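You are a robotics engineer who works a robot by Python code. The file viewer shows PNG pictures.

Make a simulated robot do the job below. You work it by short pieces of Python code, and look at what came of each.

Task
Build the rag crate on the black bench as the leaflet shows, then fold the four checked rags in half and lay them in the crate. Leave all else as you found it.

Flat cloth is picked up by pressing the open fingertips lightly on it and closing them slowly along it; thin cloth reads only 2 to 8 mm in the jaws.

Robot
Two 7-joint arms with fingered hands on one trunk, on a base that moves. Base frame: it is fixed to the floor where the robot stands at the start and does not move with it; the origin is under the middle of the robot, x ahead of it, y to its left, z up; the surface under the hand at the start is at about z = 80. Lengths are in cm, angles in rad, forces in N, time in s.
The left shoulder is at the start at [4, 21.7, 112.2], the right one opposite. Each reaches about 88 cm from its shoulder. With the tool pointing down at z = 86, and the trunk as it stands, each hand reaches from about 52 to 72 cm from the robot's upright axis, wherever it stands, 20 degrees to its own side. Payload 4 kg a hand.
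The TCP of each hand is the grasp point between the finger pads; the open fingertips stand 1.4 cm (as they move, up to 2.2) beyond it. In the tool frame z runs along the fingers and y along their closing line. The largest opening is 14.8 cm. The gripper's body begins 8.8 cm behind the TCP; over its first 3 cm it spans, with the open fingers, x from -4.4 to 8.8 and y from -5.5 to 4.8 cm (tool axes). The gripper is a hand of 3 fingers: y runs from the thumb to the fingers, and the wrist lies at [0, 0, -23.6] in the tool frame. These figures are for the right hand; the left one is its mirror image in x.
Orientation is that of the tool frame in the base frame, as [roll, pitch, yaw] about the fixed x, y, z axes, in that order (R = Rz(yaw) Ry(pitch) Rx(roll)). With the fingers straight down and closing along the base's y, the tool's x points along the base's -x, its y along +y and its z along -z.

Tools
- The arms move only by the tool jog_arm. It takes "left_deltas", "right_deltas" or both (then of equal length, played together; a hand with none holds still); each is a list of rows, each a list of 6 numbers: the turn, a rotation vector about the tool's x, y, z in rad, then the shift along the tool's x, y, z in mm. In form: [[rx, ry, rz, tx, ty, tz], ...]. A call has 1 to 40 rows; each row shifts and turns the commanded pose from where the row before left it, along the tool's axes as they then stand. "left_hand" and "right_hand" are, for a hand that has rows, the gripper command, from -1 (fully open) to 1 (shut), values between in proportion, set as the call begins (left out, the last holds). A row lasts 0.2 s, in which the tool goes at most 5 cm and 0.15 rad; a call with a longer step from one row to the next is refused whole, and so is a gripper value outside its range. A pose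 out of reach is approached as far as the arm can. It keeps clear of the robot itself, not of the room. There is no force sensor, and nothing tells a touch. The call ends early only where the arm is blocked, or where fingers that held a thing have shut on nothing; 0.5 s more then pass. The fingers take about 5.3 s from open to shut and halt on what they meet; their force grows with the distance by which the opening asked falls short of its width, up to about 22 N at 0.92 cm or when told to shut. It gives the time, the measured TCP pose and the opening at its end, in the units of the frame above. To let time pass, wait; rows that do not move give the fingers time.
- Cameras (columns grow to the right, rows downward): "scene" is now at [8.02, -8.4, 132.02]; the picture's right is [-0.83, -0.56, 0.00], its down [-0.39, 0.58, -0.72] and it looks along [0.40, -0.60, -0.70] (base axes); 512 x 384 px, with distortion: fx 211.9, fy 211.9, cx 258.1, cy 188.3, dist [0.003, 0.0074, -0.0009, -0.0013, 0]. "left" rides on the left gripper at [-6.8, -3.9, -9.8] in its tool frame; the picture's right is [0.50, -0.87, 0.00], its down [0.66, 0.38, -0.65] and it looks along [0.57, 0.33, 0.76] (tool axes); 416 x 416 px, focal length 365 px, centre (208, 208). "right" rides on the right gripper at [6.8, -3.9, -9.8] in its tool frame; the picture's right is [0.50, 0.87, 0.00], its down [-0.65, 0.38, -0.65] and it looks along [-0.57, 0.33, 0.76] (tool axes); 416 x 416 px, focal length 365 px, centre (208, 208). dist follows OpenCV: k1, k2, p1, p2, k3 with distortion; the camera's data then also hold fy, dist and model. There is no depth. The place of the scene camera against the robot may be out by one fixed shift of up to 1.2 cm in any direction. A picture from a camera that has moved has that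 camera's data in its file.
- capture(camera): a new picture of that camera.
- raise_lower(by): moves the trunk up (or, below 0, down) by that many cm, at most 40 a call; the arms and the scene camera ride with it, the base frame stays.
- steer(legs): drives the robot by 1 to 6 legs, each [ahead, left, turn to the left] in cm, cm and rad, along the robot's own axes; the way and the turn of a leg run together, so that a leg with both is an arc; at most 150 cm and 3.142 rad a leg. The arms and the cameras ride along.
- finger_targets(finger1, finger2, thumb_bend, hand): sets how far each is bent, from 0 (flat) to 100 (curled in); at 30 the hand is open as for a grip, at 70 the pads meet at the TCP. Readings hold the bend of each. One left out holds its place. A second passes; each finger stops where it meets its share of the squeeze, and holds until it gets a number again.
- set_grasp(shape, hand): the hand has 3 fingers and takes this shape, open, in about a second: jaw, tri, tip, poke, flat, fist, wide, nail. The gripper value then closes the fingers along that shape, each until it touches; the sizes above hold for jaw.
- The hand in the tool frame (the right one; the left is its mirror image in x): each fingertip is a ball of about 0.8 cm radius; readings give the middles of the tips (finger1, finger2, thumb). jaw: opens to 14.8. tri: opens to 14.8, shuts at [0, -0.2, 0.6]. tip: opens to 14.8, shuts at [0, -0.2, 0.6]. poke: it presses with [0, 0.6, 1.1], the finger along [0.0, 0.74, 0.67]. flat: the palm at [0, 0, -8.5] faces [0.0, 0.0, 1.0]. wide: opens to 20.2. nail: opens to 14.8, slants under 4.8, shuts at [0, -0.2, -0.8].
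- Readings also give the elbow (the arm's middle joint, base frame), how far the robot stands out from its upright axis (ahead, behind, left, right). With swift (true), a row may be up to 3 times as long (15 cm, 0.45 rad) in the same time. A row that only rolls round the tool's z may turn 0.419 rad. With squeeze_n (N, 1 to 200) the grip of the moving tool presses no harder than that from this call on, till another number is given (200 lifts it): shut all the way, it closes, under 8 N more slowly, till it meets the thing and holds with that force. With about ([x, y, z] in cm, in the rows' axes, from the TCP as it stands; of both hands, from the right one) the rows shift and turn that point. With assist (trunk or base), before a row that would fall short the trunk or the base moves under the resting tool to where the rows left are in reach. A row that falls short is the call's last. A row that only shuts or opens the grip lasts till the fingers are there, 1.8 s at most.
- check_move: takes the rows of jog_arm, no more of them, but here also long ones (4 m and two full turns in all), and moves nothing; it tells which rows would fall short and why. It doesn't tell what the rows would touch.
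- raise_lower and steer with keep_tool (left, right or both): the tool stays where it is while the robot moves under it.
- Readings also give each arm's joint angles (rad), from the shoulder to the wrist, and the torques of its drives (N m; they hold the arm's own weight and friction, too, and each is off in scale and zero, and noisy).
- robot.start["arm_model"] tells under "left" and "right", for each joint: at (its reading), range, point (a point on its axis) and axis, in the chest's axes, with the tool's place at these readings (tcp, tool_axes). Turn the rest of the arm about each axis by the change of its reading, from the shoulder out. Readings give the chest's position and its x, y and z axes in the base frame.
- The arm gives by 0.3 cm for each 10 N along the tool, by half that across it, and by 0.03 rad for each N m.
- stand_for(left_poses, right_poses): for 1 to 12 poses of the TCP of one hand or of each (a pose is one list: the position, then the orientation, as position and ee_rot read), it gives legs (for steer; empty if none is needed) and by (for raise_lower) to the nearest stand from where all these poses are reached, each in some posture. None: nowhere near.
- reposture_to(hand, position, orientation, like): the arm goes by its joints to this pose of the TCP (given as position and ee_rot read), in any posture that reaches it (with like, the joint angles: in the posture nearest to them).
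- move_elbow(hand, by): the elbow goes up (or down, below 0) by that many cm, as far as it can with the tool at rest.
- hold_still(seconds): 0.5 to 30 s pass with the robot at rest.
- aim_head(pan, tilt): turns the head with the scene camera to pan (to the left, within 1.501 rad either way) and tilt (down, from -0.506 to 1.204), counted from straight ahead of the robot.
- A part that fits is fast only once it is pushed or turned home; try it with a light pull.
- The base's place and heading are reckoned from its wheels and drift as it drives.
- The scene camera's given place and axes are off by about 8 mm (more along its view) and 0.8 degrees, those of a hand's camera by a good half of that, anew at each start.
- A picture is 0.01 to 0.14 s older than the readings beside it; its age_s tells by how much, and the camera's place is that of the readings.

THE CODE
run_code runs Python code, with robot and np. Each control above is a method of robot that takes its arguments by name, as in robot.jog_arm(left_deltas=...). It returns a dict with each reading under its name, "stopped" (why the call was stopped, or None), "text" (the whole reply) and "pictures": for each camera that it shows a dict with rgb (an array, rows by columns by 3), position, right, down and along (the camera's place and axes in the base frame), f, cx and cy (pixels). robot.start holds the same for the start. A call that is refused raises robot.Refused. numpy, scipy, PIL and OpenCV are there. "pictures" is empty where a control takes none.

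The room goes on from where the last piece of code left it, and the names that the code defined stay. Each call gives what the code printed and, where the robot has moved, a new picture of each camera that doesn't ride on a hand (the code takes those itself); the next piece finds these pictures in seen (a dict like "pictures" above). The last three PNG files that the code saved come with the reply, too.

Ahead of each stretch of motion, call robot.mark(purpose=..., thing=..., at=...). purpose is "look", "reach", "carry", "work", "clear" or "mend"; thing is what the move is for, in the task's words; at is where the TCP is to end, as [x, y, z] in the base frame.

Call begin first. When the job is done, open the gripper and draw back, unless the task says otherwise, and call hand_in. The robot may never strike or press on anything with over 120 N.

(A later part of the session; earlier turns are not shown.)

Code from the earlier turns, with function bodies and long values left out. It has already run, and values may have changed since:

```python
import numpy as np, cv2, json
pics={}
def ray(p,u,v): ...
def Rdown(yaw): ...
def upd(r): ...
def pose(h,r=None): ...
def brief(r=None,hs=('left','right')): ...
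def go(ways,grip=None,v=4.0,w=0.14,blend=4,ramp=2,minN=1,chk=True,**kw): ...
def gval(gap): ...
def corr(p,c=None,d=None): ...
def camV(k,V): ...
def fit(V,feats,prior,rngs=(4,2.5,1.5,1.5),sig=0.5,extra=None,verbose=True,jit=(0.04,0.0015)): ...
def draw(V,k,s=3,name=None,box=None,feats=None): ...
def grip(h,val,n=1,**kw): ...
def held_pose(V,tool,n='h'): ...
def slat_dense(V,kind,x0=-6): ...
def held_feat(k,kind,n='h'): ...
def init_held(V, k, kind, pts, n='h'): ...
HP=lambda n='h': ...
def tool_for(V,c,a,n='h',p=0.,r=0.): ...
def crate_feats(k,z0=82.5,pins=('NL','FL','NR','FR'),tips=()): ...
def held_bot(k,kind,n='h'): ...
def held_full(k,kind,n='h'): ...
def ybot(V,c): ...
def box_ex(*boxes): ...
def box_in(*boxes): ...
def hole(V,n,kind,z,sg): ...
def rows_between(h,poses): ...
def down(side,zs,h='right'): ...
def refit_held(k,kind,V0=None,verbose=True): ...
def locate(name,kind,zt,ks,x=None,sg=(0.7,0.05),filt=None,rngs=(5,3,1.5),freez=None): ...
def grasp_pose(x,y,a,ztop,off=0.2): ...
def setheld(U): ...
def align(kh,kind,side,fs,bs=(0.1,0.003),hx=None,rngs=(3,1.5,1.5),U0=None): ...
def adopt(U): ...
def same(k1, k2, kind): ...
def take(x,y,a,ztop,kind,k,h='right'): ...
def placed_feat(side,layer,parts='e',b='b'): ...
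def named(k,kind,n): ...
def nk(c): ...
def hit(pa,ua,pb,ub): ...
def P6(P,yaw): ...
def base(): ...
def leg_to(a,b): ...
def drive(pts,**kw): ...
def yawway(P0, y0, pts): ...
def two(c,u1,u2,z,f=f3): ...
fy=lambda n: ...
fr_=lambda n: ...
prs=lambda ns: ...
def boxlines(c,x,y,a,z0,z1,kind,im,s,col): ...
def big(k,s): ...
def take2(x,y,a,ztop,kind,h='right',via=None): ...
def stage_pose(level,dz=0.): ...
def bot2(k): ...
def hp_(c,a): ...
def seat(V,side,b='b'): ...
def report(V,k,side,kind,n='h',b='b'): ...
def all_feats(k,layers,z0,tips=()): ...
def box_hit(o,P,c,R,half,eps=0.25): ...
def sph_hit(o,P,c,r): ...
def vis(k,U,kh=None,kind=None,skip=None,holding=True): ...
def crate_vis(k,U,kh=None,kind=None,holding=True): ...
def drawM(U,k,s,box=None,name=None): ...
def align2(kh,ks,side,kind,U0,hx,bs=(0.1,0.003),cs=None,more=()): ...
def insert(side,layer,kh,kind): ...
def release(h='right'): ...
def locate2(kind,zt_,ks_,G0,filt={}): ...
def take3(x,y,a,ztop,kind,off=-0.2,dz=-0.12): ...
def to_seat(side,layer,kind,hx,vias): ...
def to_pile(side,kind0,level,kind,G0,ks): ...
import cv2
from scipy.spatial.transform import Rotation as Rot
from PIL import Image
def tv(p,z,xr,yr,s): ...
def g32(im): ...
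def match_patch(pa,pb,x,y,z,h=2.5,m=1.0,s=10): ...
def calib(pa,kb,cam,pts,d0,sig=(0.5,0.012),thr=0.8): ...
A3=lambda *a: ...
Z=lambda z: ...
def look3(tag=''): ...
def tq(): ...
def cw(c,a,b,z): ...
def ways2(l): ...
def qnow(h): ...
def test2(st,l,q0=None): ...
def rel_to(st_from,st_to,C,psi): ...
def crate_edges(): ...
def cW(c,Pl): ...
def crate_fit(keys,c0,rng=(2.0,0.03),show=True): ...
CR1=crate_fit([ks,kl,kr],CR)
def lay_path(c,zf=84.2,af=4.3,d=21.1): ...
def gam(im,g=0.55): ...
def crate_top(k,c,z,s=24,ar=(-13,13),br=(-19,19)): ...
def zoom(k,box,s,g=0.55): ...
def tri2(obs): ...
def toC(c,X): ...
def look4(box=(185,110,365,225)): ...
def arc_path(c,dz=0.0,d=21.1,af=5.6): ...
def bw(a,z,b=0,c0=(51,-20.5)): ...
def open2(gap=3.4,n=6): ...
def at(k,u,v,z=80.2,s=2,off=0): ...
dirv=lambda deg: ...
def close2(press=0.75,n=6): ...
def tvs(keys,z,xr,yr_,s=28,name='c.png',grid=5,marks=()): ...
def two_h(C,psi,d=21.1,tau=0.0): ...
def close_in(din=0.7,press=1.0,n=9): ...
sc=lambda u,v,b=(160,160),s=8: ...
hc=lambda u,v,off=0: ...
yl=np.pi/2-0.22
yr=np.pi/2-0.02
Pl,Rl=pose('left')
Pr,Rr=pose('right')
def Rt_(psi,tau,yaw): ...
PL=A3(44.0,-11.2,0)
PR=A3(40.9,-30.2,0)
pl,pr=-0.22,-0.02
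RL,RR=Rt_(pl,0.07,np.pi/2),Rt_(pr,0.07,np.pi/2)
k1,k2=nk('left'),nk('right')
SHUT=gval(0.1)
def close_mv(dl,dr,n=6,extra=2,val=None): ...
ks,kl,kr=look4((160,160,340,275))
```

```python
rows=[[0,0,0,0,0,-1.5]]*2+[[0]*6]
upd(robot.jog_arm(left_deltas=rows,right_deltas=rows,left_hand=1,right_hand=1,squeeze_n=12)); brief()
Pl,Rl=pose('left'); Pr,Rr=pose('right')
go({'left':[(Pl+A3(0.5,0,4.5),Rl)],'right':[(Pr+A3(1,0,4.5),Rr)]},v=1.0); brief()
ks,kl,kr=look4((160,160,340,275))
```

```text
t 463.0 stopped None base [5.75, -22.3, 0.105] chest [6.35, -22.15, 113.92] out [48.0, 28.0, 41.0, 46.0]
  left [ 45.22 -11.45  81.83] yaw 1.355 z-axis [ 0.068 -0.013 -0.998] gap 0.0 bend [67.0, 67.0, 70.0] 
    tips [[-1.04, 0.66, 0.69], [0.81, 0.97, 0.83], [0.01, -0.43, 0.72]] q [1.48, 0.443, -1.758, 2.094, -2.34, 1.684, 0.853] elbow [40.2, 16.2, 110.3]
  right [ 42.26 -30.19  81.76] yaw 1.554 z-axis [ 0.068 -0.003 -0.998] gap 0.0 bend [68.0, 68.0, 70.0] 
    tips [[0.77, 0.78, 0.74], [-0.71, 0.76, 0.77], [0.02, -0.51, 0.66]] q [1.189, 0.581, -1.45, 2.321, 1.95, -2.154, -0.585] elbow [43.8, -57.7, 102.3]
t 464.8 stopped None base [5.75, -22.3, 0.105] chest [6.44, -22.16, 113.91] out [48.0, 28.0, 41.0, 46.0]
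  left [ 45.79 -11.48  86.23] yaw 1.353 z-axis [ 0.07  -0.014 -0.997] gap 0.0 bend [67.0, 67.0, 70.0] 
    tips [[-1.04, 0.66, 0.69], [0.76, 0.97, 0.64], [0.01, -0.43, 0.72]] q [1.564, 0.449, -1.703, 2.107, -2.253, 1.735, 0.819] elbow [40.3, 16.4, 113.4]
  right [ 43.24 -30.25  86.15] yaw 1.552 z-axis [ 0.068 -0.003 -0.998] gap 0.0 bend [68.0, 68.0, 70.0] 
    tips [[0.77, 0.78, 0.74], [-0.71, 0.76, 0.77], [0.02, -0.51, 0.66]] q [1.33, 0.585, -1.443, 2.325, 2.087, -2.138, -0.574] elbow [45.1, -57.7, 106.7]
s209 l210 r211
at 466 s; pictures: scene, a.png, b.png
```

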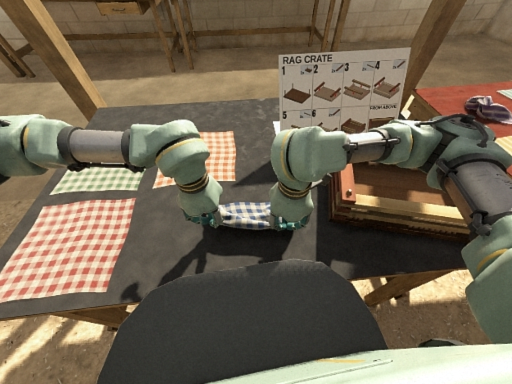

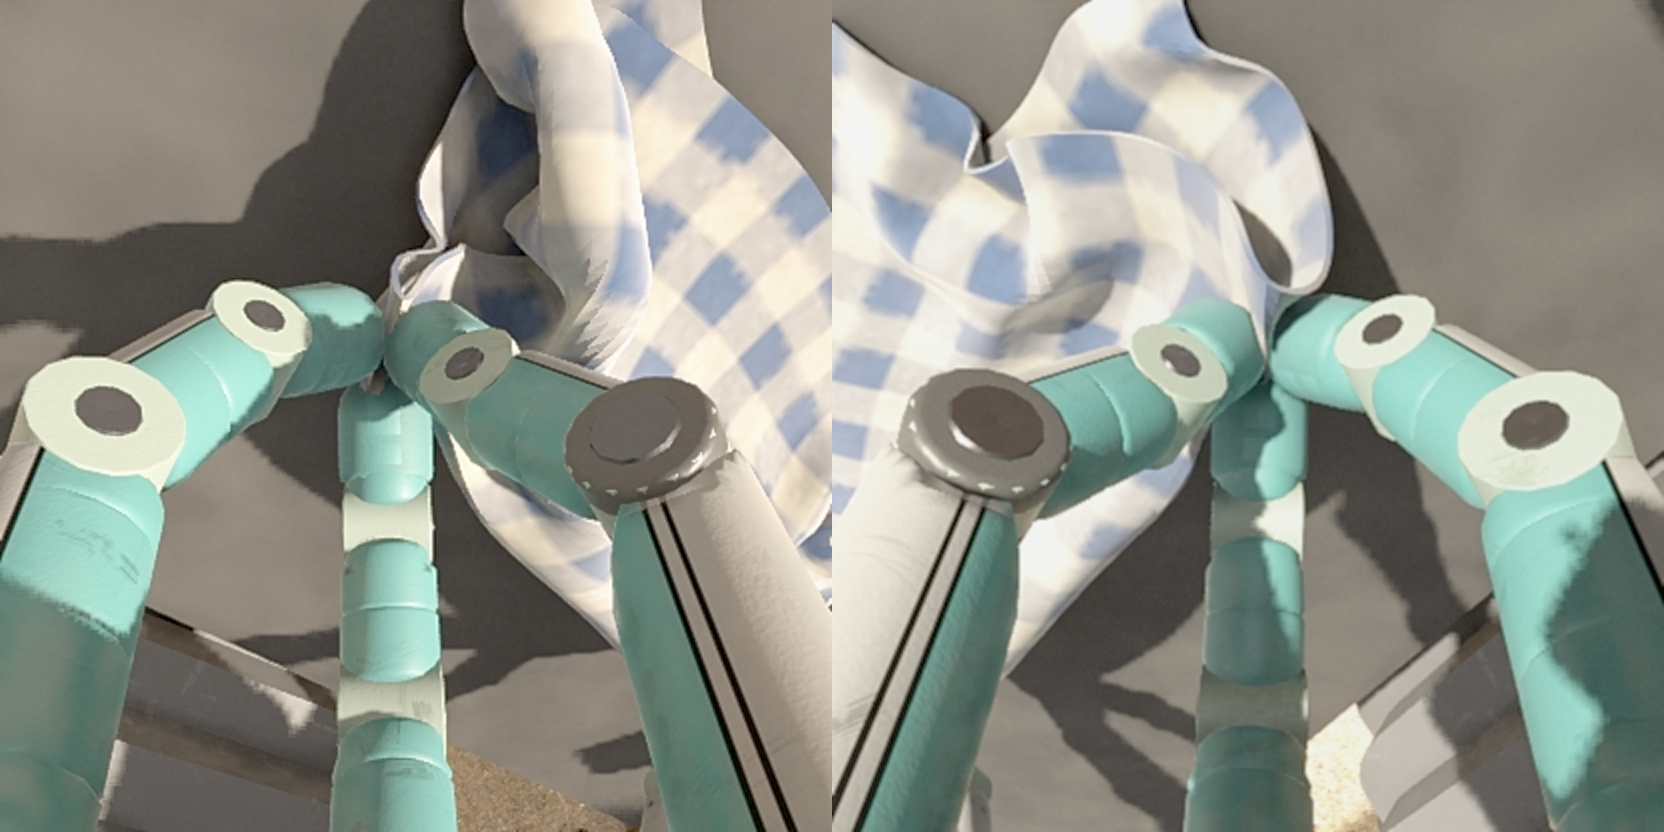

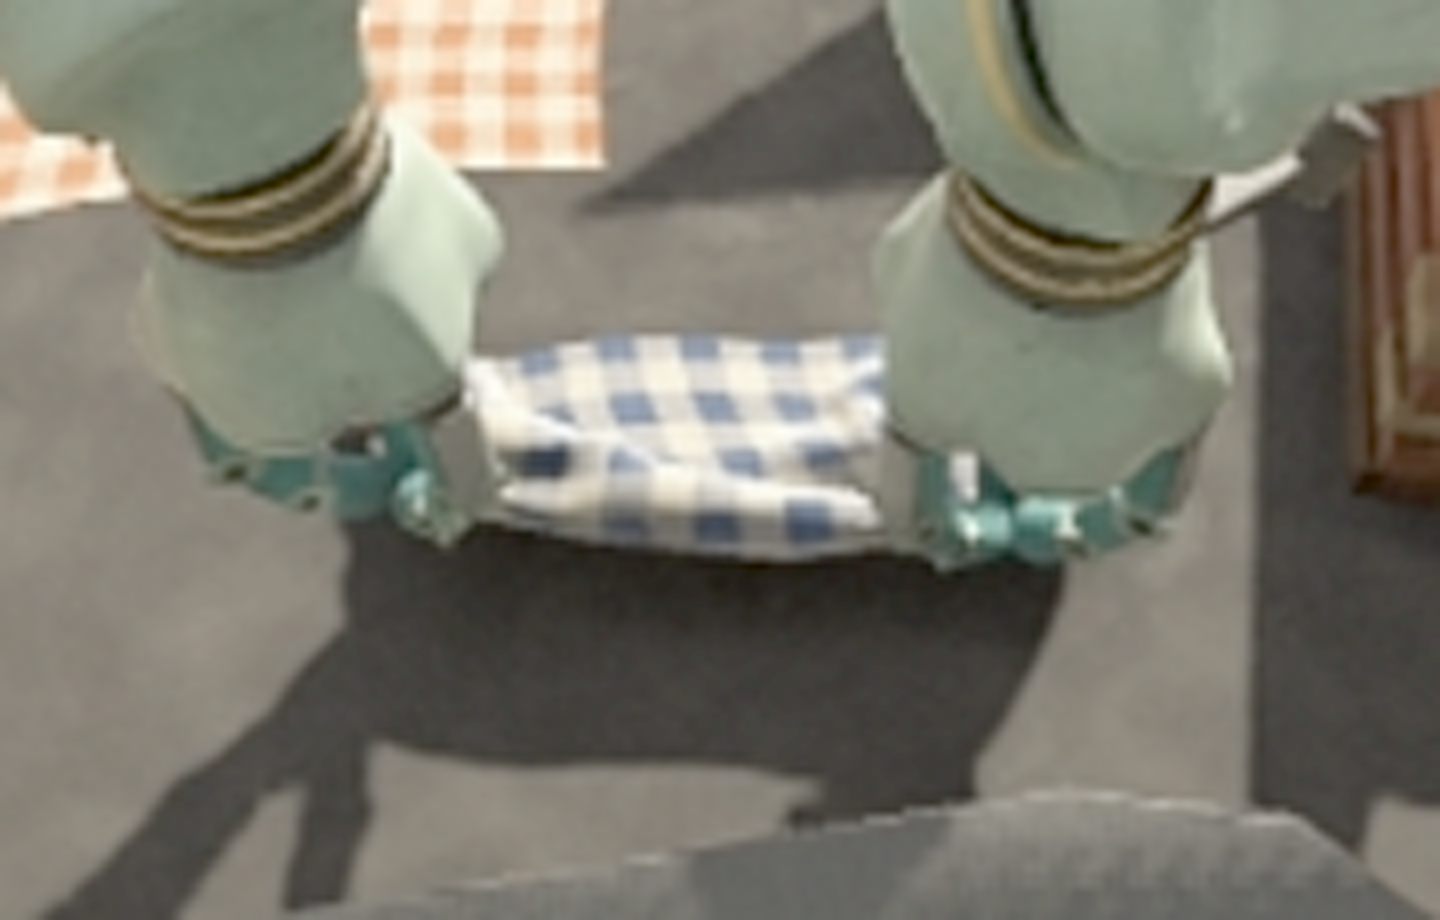

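```python
YL=YR=np.pi/2
robot.mark(purpose="mend", thing="blue checked rag", at=[49,-30.7,100])
go(ways2([(A3(47.5,-21,93),-0.13,19.3,0.03),(A3(50,-21,100),-0.12,19.6,0.0)]),v=2.0,w=0.06); brief()
ks,kl,kr=look4((160,110,340,225))
```

```text
t 468.8 stopped None base [5.75, -22.3, 0.105] chest [6.47, -22.17, 112.92] out [54.0, 28.0, 39.0, 46.0]
  left [ 51.24 -11.29 100.05] yaw 1.447 z-axis [ 0.004 -0.    -1.   ] gap 0.0 bend [67.0, 67.0, 70.0] 
    tips [[-1.04, 0.66, 0.69], [0.83, 0.92, 0.62], [0.01, -0.43, 0.72]] q [1.848, 0.396, -1.599, 1.782, -1.944, 1.941, 0.527] elbow [39.9, 14.5, 122.5]
  right [ 48.86 -30.78 100.  ] yaw 1.445 z-axis [ 0.003 -0.002 -1.   ] gap 0.0 bend [68.0, 68.0, 70.0] 
    tips [[0.77, 0.78, 0.74], [-0.71, 0.76, 0.77], [0.02, -0.51, 0.66]] q [1.721, 0.595, -1.393, 2.033, 2.555, -2.176, -0.682] elbow [45.3, -58.0, 118.3]
s212 l213 r214
at 470 s; pictures: scene, a.png, b.png
```

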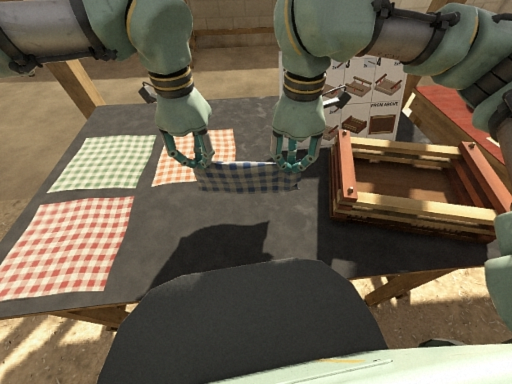

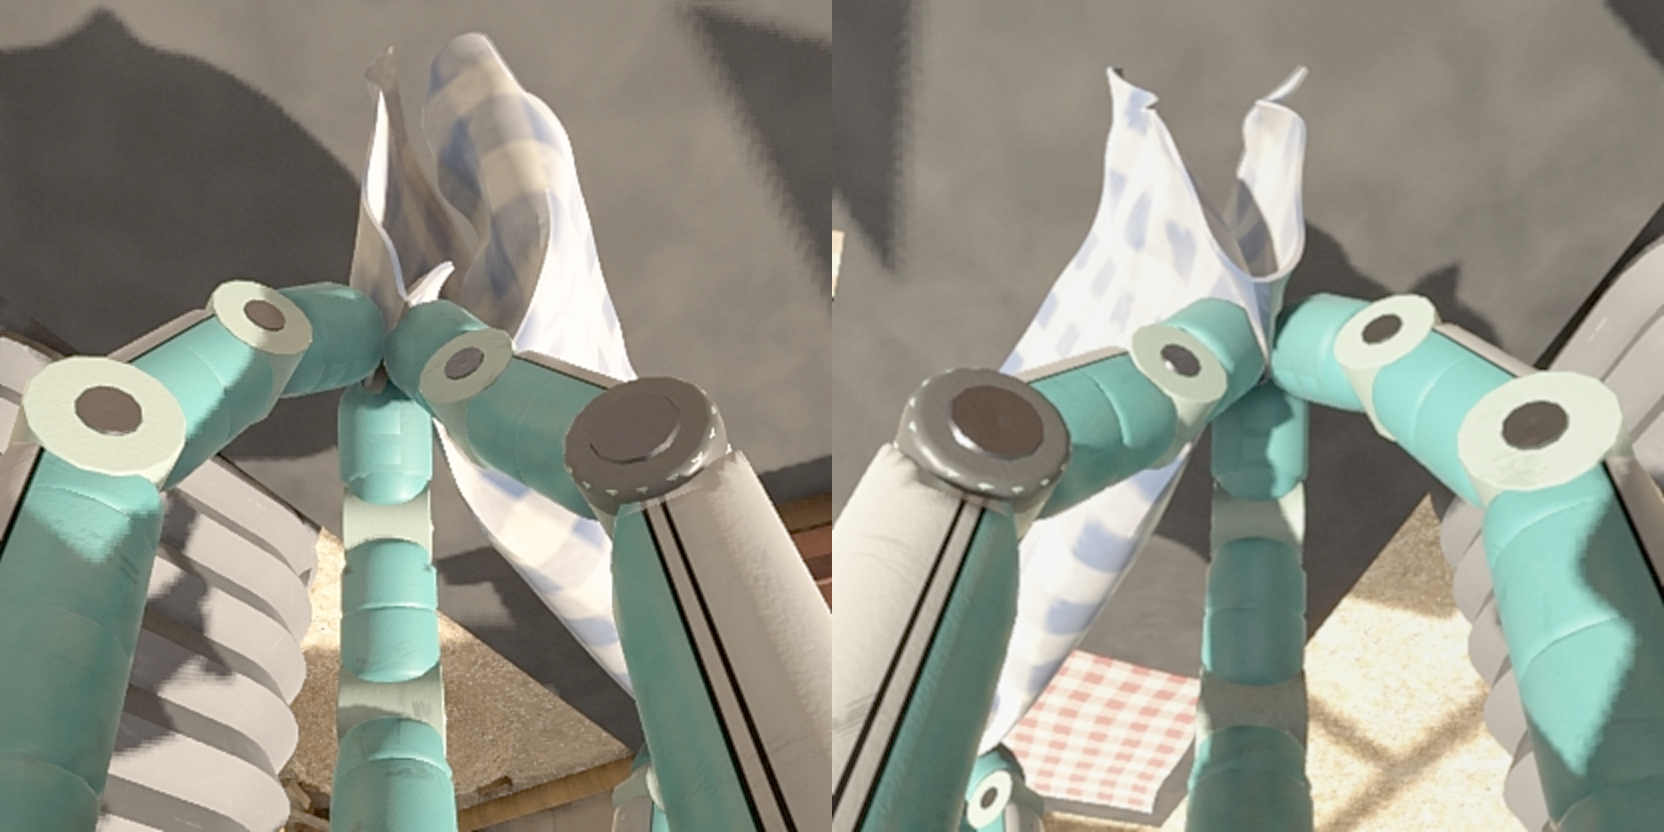

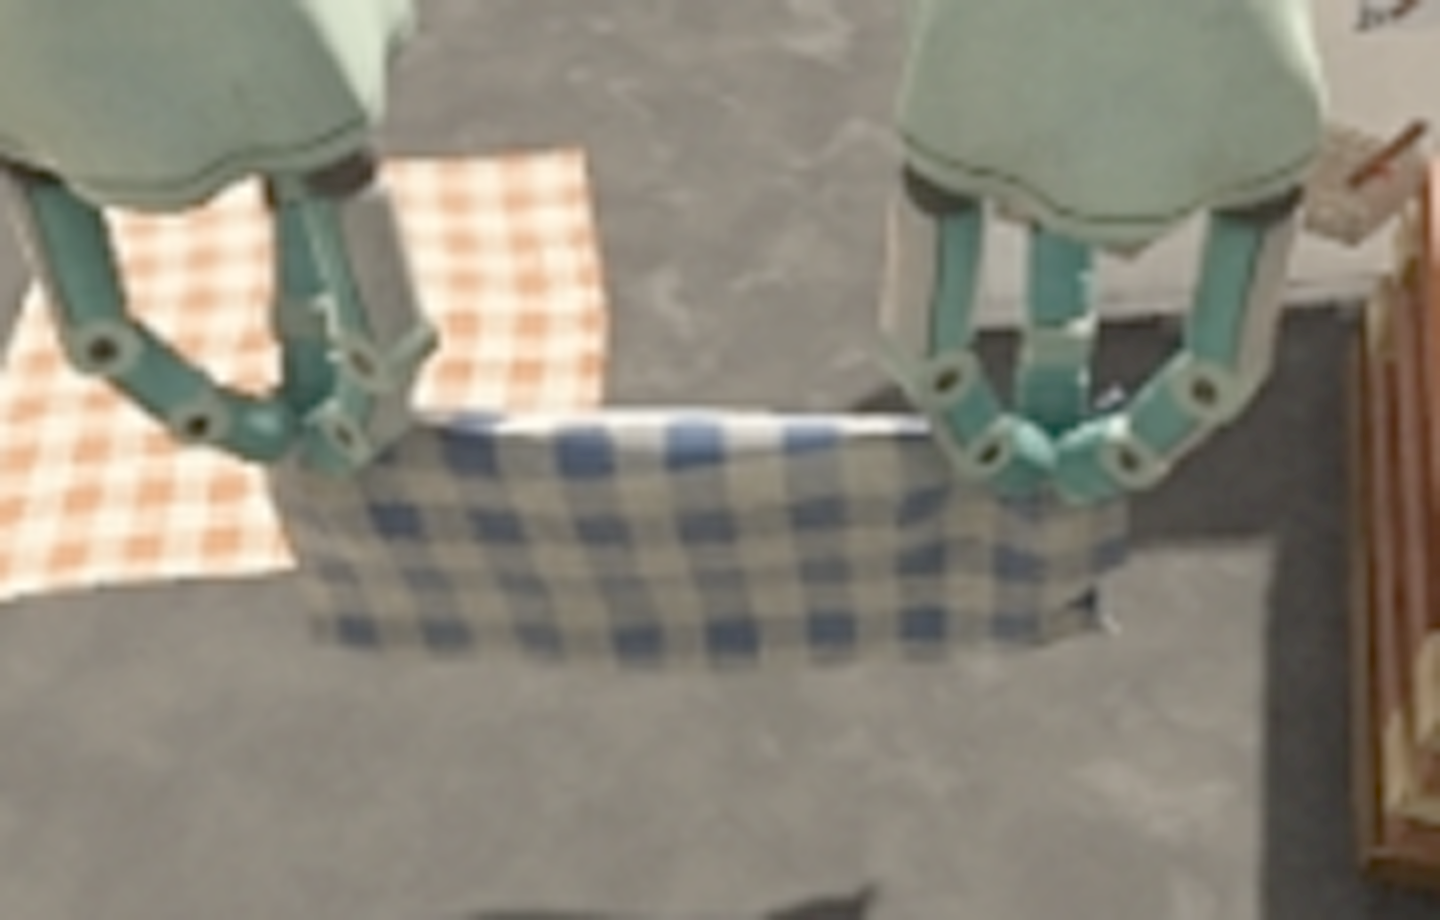

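```python
ims=[np.mean([robot.capture(camera='left')['pictures']['left']['rgb'].astype(np.float32) for _ in range(4)],0)]
im=cv2.resize(ims[0][5:195,160:330],None,fx=6,fy=6,interpolation=cv2.INTER_CUBIC)
Image.fromarray(np.clip(im*1.15,0,255).astype(np.uint8)).save('a.png')
Image.fromarray(np.hstack([zoom('l210',(190,0,370,200),5,1.0),zoom('l202',(240,0,416,200),5,1.0)])).save('b.png')
```

```text
at 473 s; pictures: a.png, b.png
```

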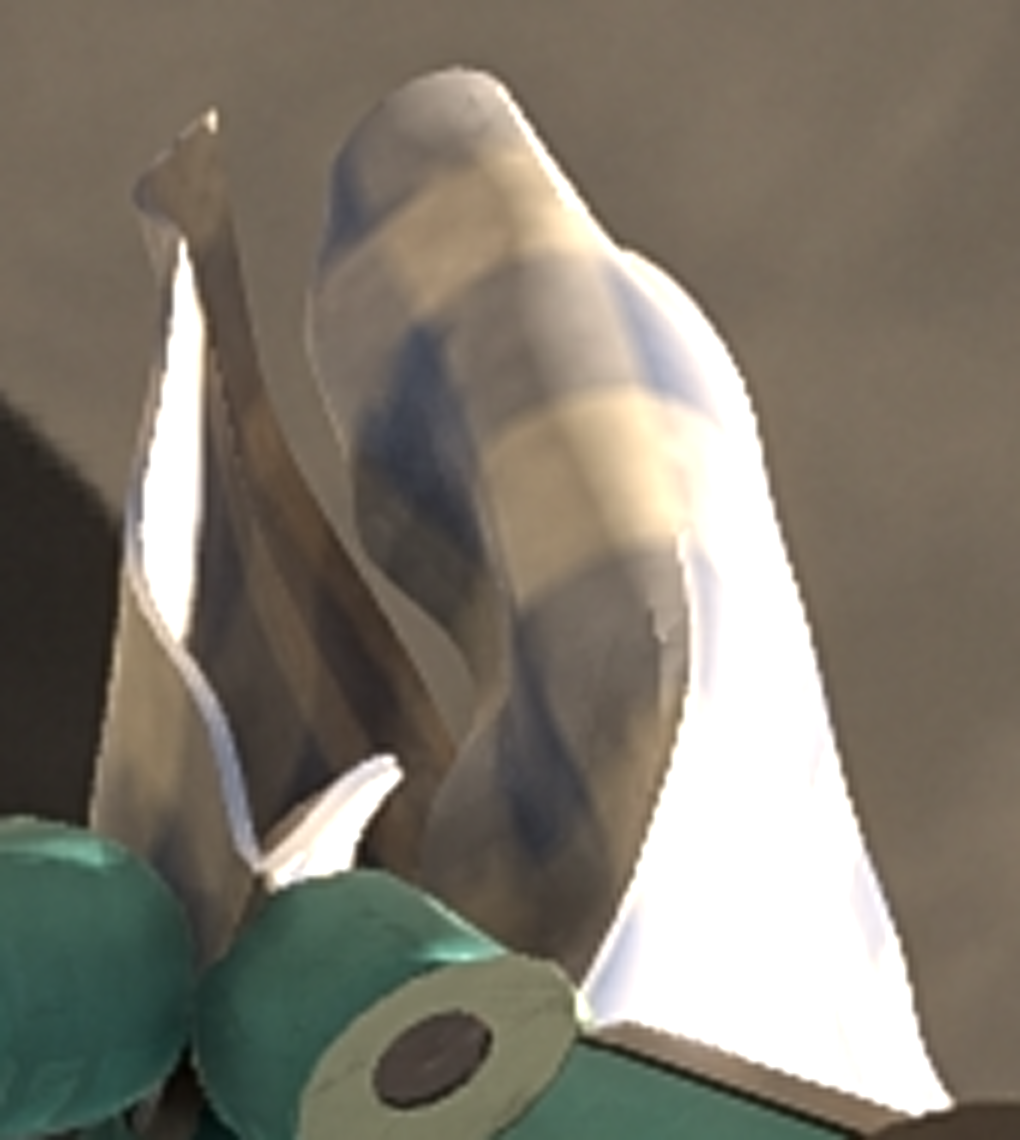

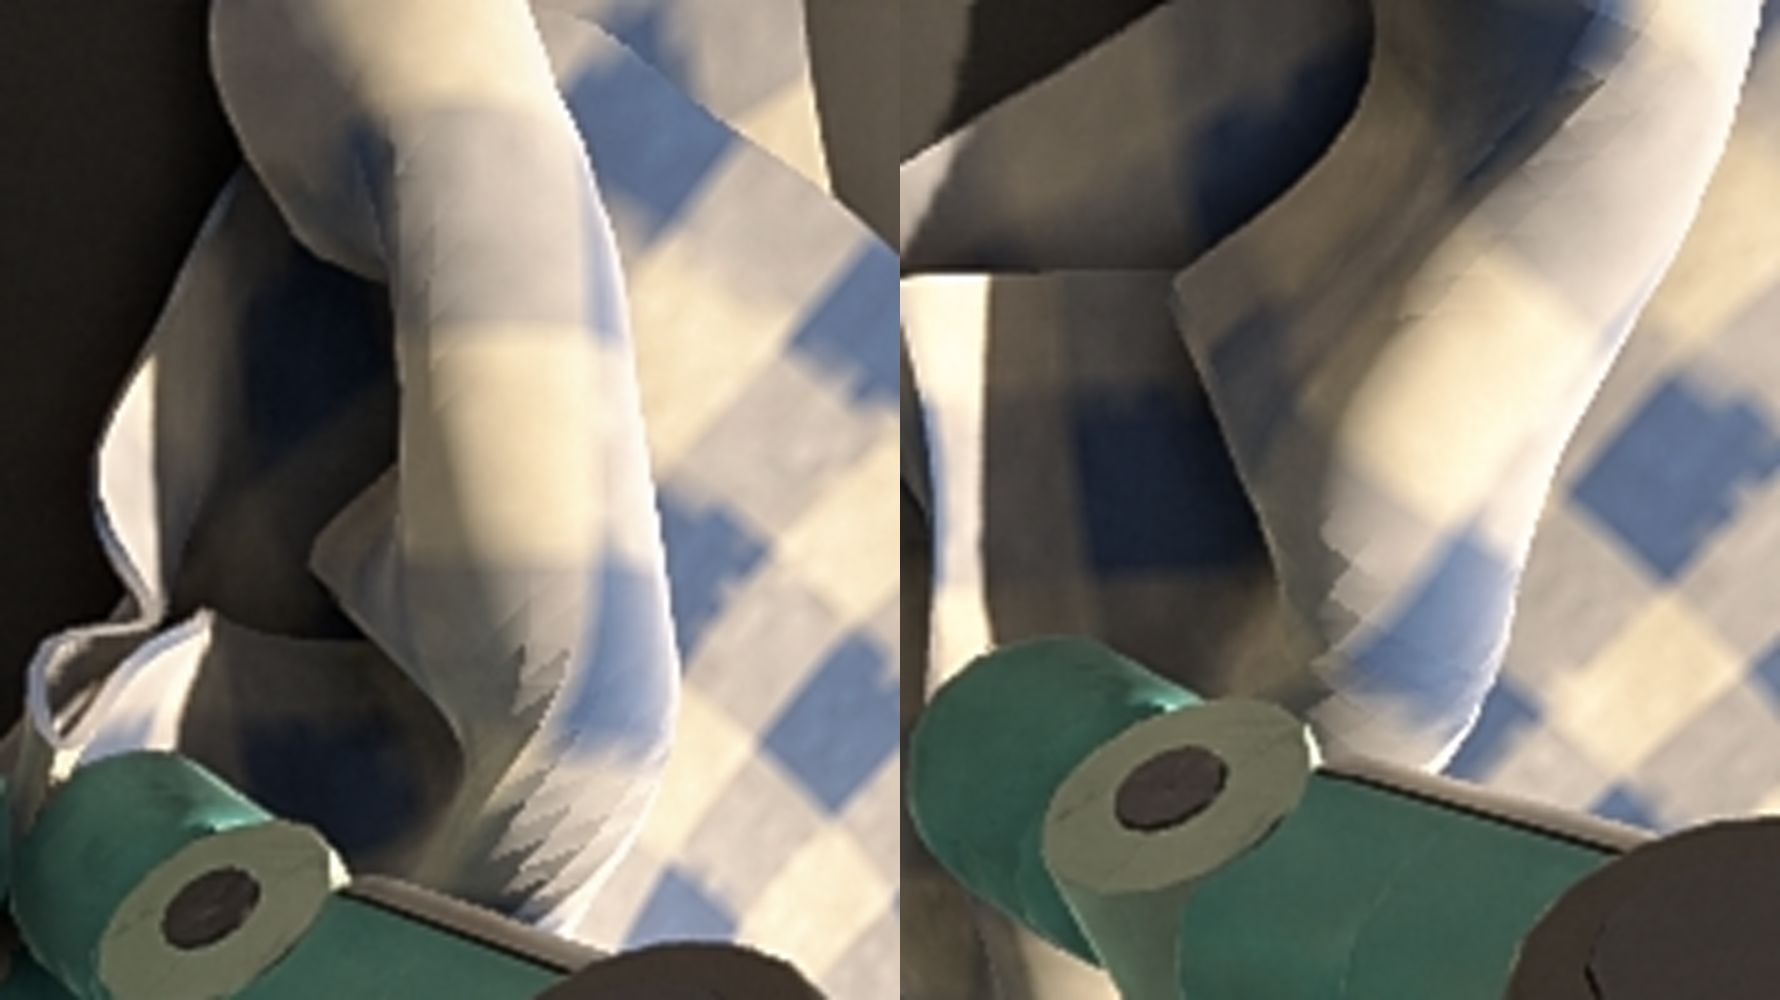

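```python
p=corr(pics[ks])
def in_tool_plane(h,u,v,ax,val):
    P,R=pose(h); o=R.T@(np.array(p['position'])-P); d=R.T@np.array(ray(p,u,v)).ravel(); t=(val-o[ax])/d[ax]; return (o+t*d).round(2)
for u,v in ((1277,395),(1290,300),(1302,200),(1324,120),(1205,388)): print('R',in_tool_plane('right',*sc(u,v,(160,110)),1,1.9))
for u,v in ((66,355),(35,270),(3,175),(103,348)): print('L',in_tool_plane('left',*sc(u,v,(160,110)),1,2.6))
STC=(6.0,-40.0,-0.34)
test2(STC,[(cw(CR1,-6,0,106),CR1[2],19.0),(cw(CR1,-8.5,0,95),CR1[2],19.0),(cw(CR1,4.2,0,84),CR1[2],19.0,0.2)]);
```

```text
R [ 4.84  1.9  -2.79]
R [ 4.51  1.9  -5.67]
R [ 4.17  1.9  -8.36]
R [  4.17   1.9  -10.32]
R [ 3.14  1.9  -2.92]
L [-4.37  2.6  -3.06]
L [-4.18  2.6  -5.65]
L [-3.93  2.6  -8.25]
L [-3.38  2.6  -3.34]
left [ 50.3 -54.1 106. ] [ 1.94  0.25 -1.55  1.57 -1.9   2.07  0.75] 0.0
left [ 47.9 -53.5  95. ] [ 1.72  0.28 -1.57  1.8  -2.04  1.93  0.99] 0.0
left [ 60.2 -56.5  84. ] [ 1.55  0.24 -1.72  1.48 -2.27  1.65  0.88] 0.0
right [ 45.8 -72.5 106. ] [ 1.78  0.59 -1.32  1.68  2.75 -2.46 -1.14] 0.0
right [ 43.4 -71.9  95. ] [ 1.48  0.66 -1.24  1.91  2.48 -2.36 -1.11] 0.0
right [ 55.7 -74.9  84. ] [ 1.19  0.5  -1.12  1.56  1.78 -2.07 -1.63] 0.0
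at 473 s; pictures: none, as the robot has not moved
```

```python
DSP=19.5
Cc,pc=rel_to(STC,base(),cw(CR1,-6.5,0,107),CR1[2]); print(Cc,pc)
robot.mark(purpose="carry", thing="blue checked rag", at=[float(x) for x in two_h(cw(CR1,4.3,0,84),CR1[2],DSP)[1][0]])
go(ways2([(Cc,pc,DSP)]),v=2.0,w=0.06)
drive([STC]); brief()
ks,kl,kr=look4((165,90,365,225))
CR2=crate_fit([ks,kl,kr],CR1,rng=(1.4,0.03)); print(CR2)
```

```text
[ 53.231 -25.326 107.   ] 0.20533461395340752
[[  2.343 -17.694  -0.445]]
t 478.1 stopped None base [6.39, -39.72, -0.345] chest [6.59, -40.07, 112.11] out [55.0, 28.0, 34.0, 48.0]
  left [ 49.77 -53.65 106.95] yaw 1.330 z-axis [-0.     0.005 -1.   ] gap 0.0 bend [67.0, 68.0, 70.0] 
    tips [[-1.04, 0.66, 0.69], [0.83, 0.92, 0.62], [0.01, -0.43, 0.72]] q [1.972, 0.258, -1.538, 1.606, -1.887, 2.086, 0.77] elbow [50.6, -25.7, 126.4]
  right [ 45.08 -72.62 106.95] yaw 1.336 z-axis [ 0.001  0.009 -1.   ] gap 0.0 bend [68.0, 68.0, 70.0] 
    tips [[0.77, 0.78, 0.74], [-0.7, 0.73, 0.75], [0.02, -0.51, 0.66]] q [1.881, 0.628, -1.422, 1.71, 2.751, -2.347, -1.23] elbow [24.2, -89.3, 122.2]
s215 l216 r217
[(np.float64(152.4), array([ 53.987, -64.418,  -0.238])), (np.float64(152.4), array([ 53.989, -64.423,  -0.238])), (np.float64(152.2), array([ 53.922, -64.441,  -0.233])), (np.float64(151.9), array([ 53.982, -64.43 ,  -0.237]))] shift [0.119 0.295 0.002]
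[ 53.987 -64.418  -0.238]
at 479 s; pictures: scene, a.png, b.png, c.png
```

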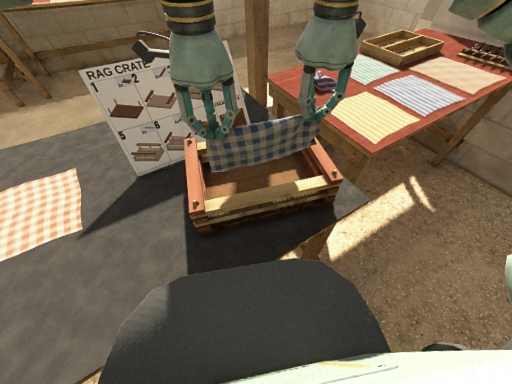

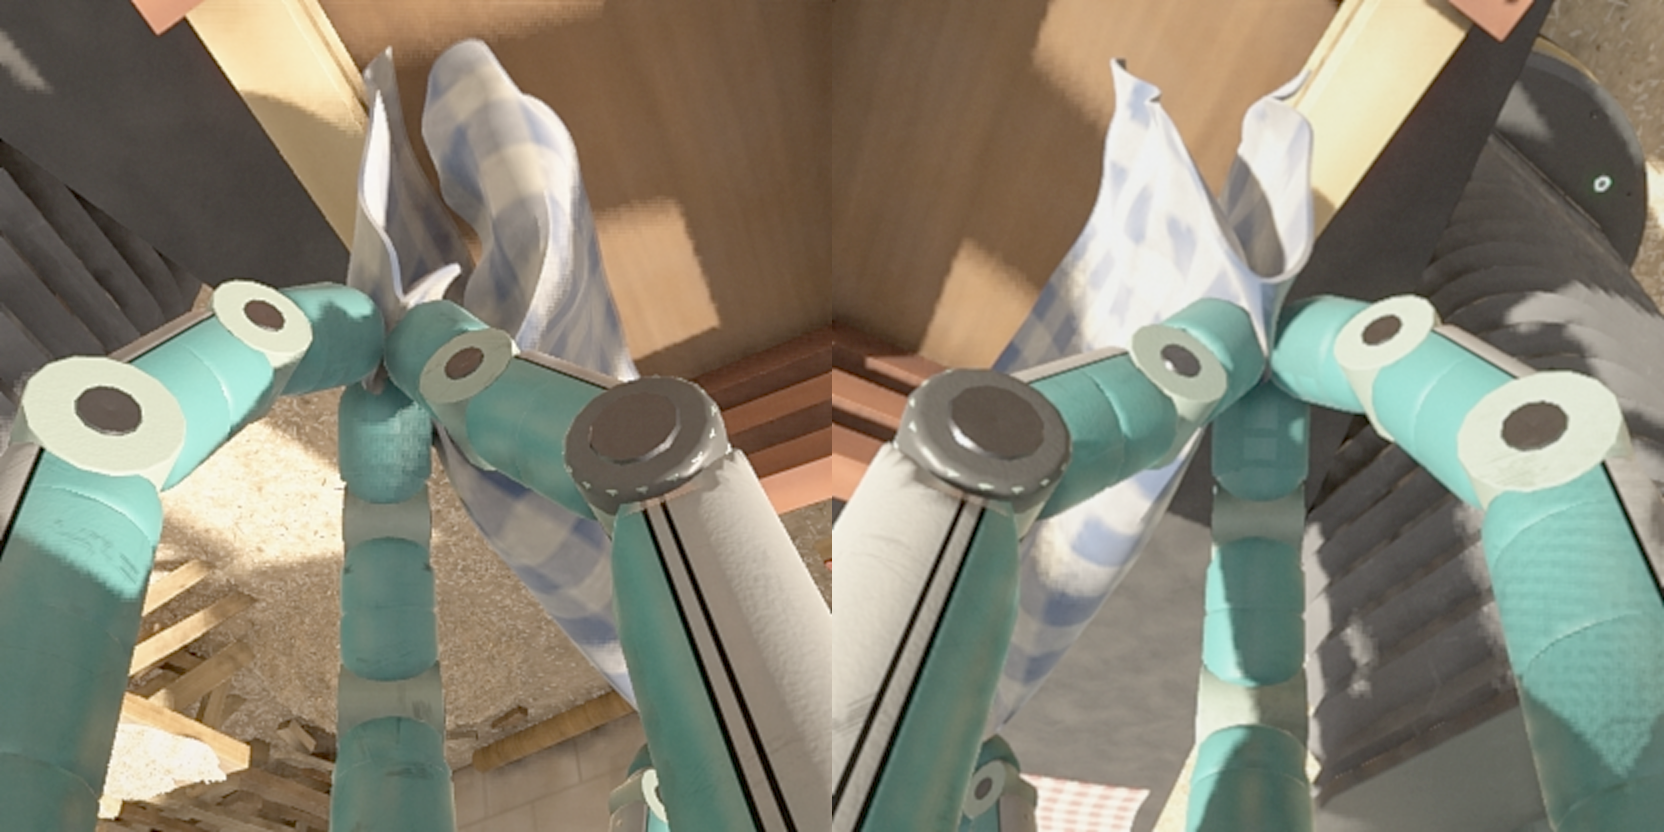

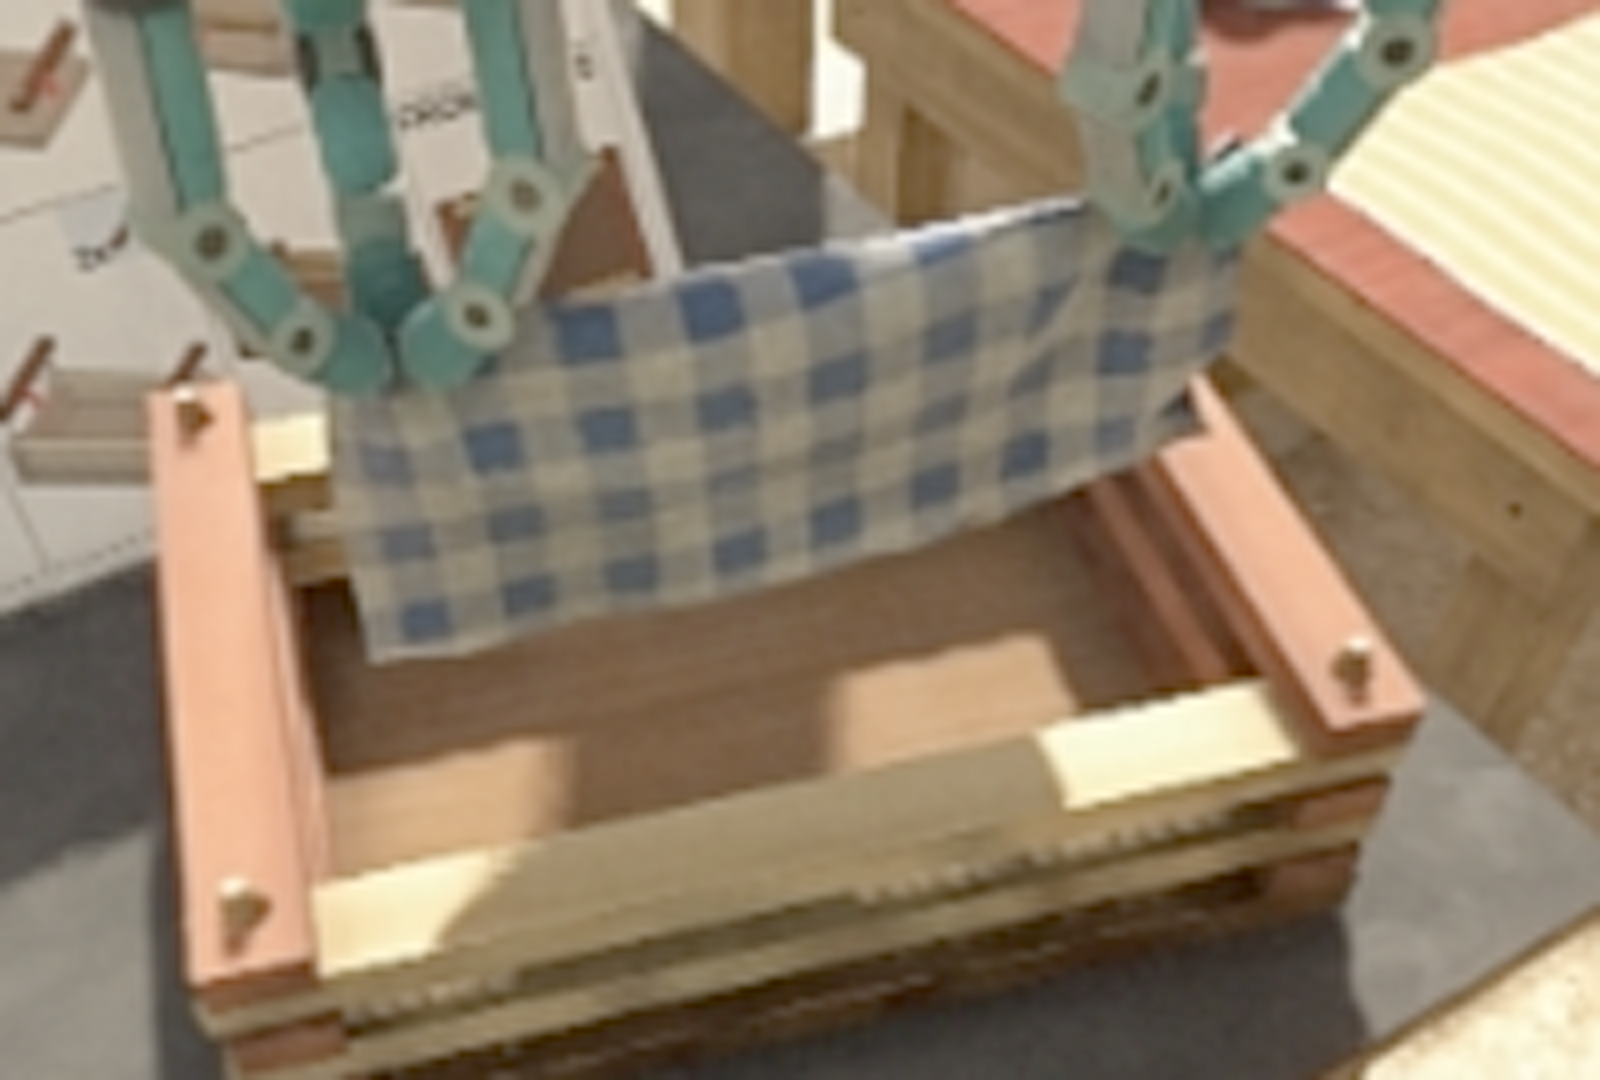

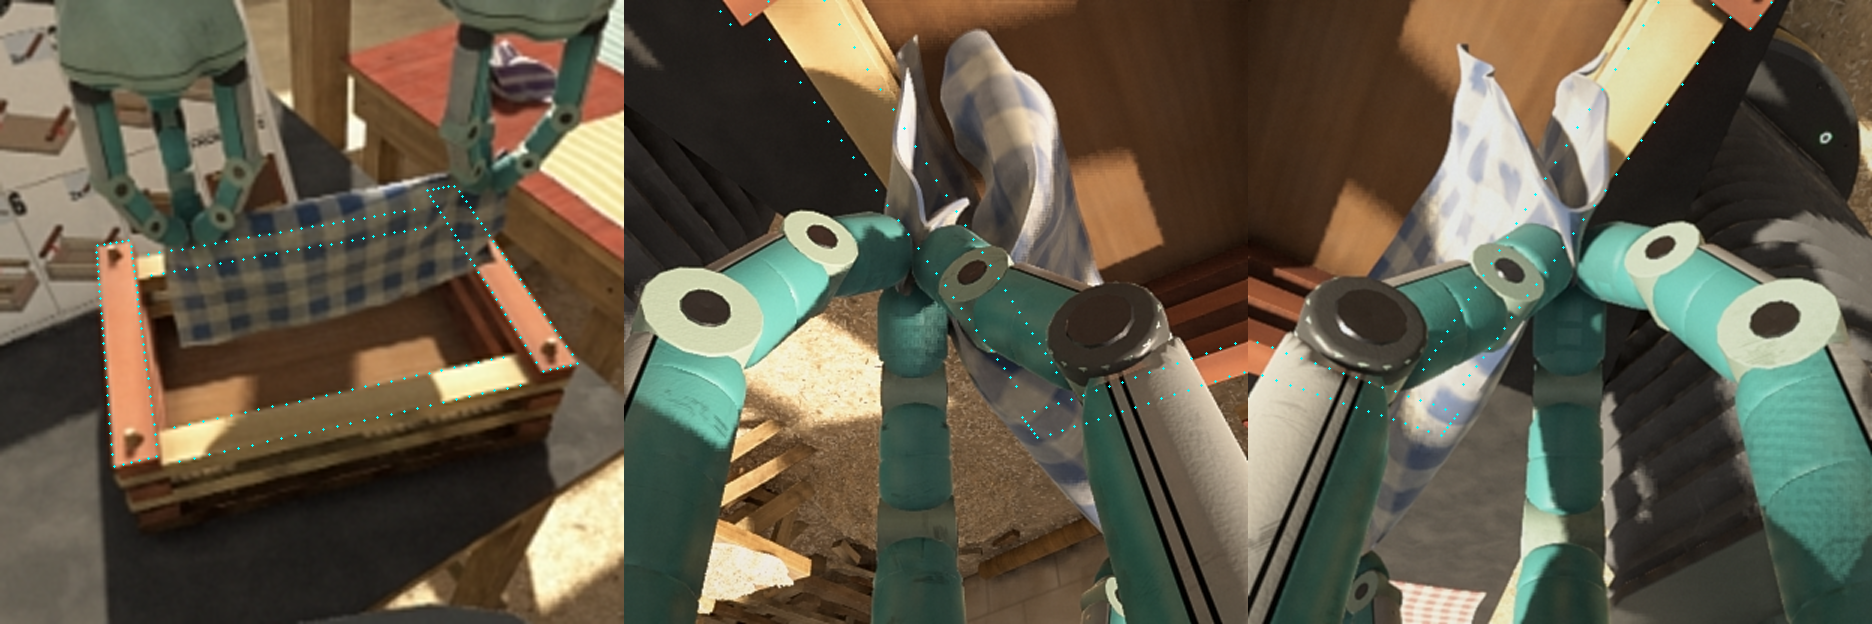

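```python
import inspect
print(CR2,YL,YR,DSP,SHUT)
ks,kl,kr=look3()
```

```text
[ 53.987 -64.418  -0.238] 1.5707963267948966 1.5707963267948966 19.5 0.9864864864864865
s218 l219 r220
at 479 s; pictures: a.png, b.png
```

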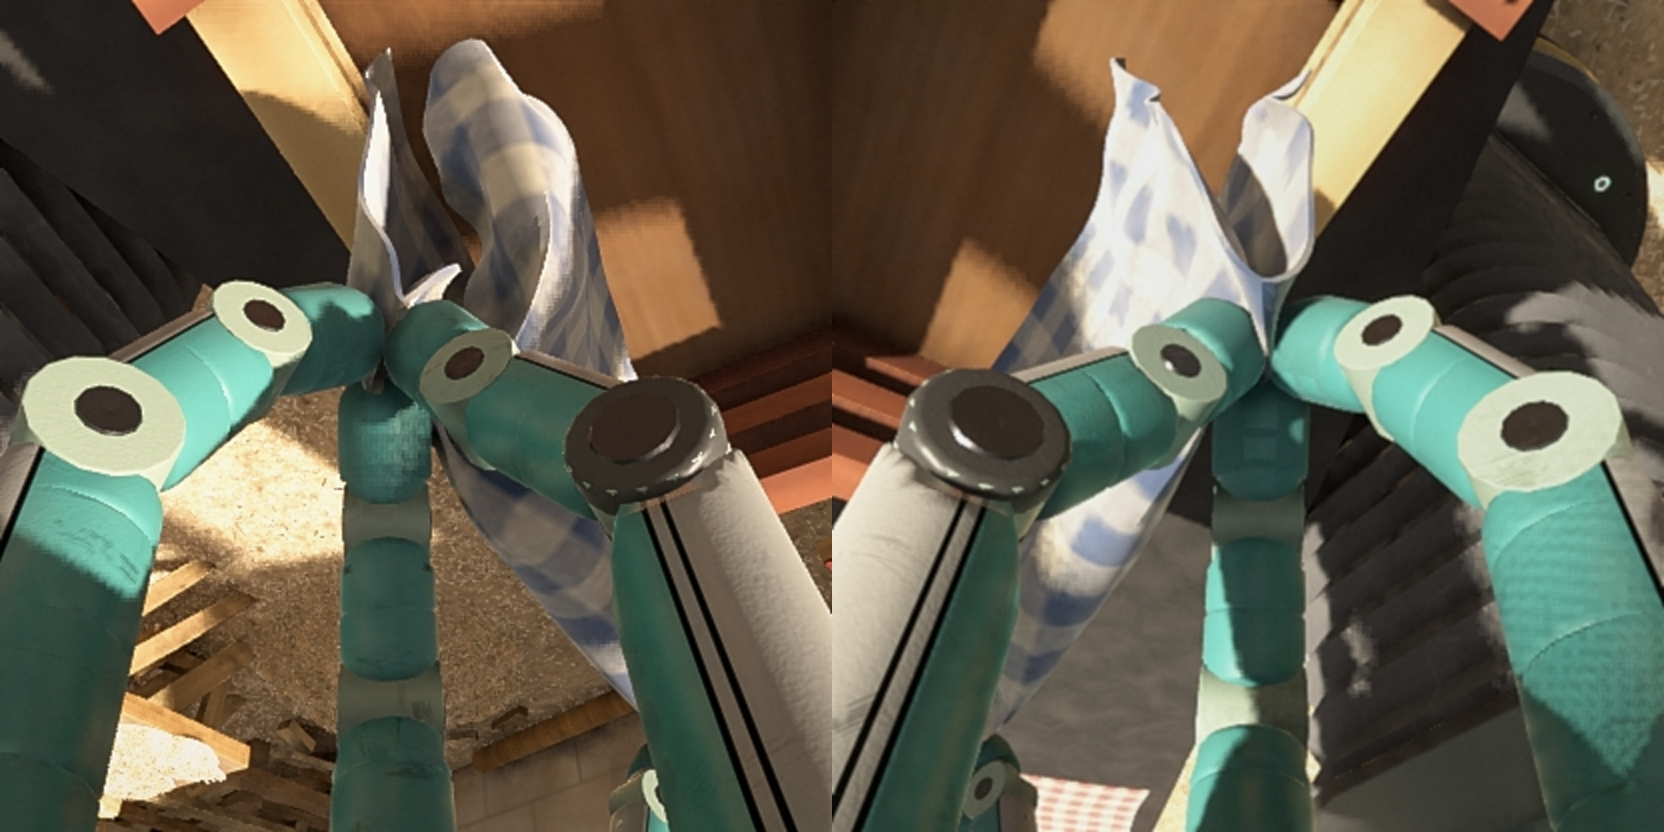

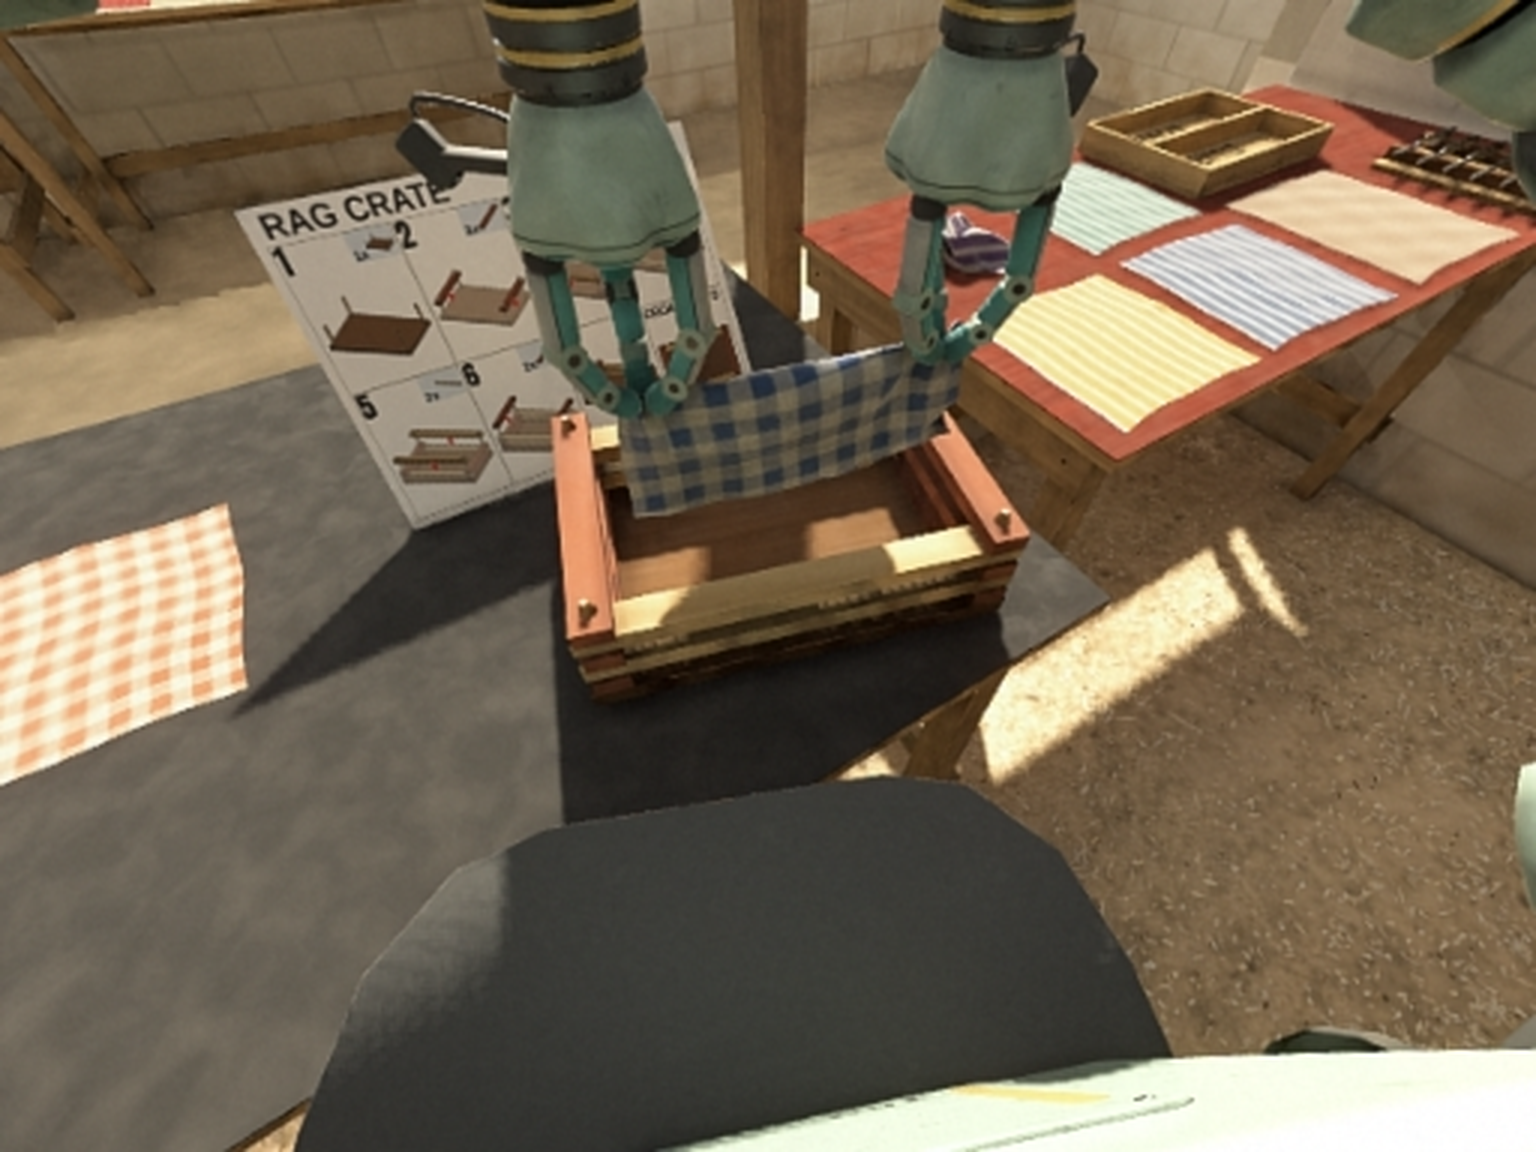

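```python
brief()
```

```text
t 478.1 stopped None base [6.39, -39.72, -0.345] chest [6.59, -40.07, 112.11] out [55.0, 28.0, 34.0, 48.0]
  left [ 49.77 -53.65 106.95] yaw 1.330 z-axis [-0.     0.005 -1.   ] gap 0.0 bend [67.0, 68.0, 70.0] 
    tips [[-1.04, 0.66, 0.69], [0.83, 0.92, 0.62], [0.01, -0.43, 0.72]] q [1.972, 0.258, -1.538, 1.606, -1.887, 2.086, 0.77] elbow [50.6, -25.7, 126.4]
  right [ 45.08 -72.62 106.95] yaw 1.336 z-axis [ 0.001  0.009 -1.   ] gap 0.0 bend [68.0, 68.0, 70.0] 
    tips [[0.77, 0.78, 0.74], [-0.7, 0.73, 0.75], [0.02, -0.51, 0.66]] q [1.881, 0.628, -1.422, 1.71, 2.751, -2.347, -1.23] elbow [24.2, -89.3, 122.2]
at 479 s; pictures: none, as the robot has not moved
```

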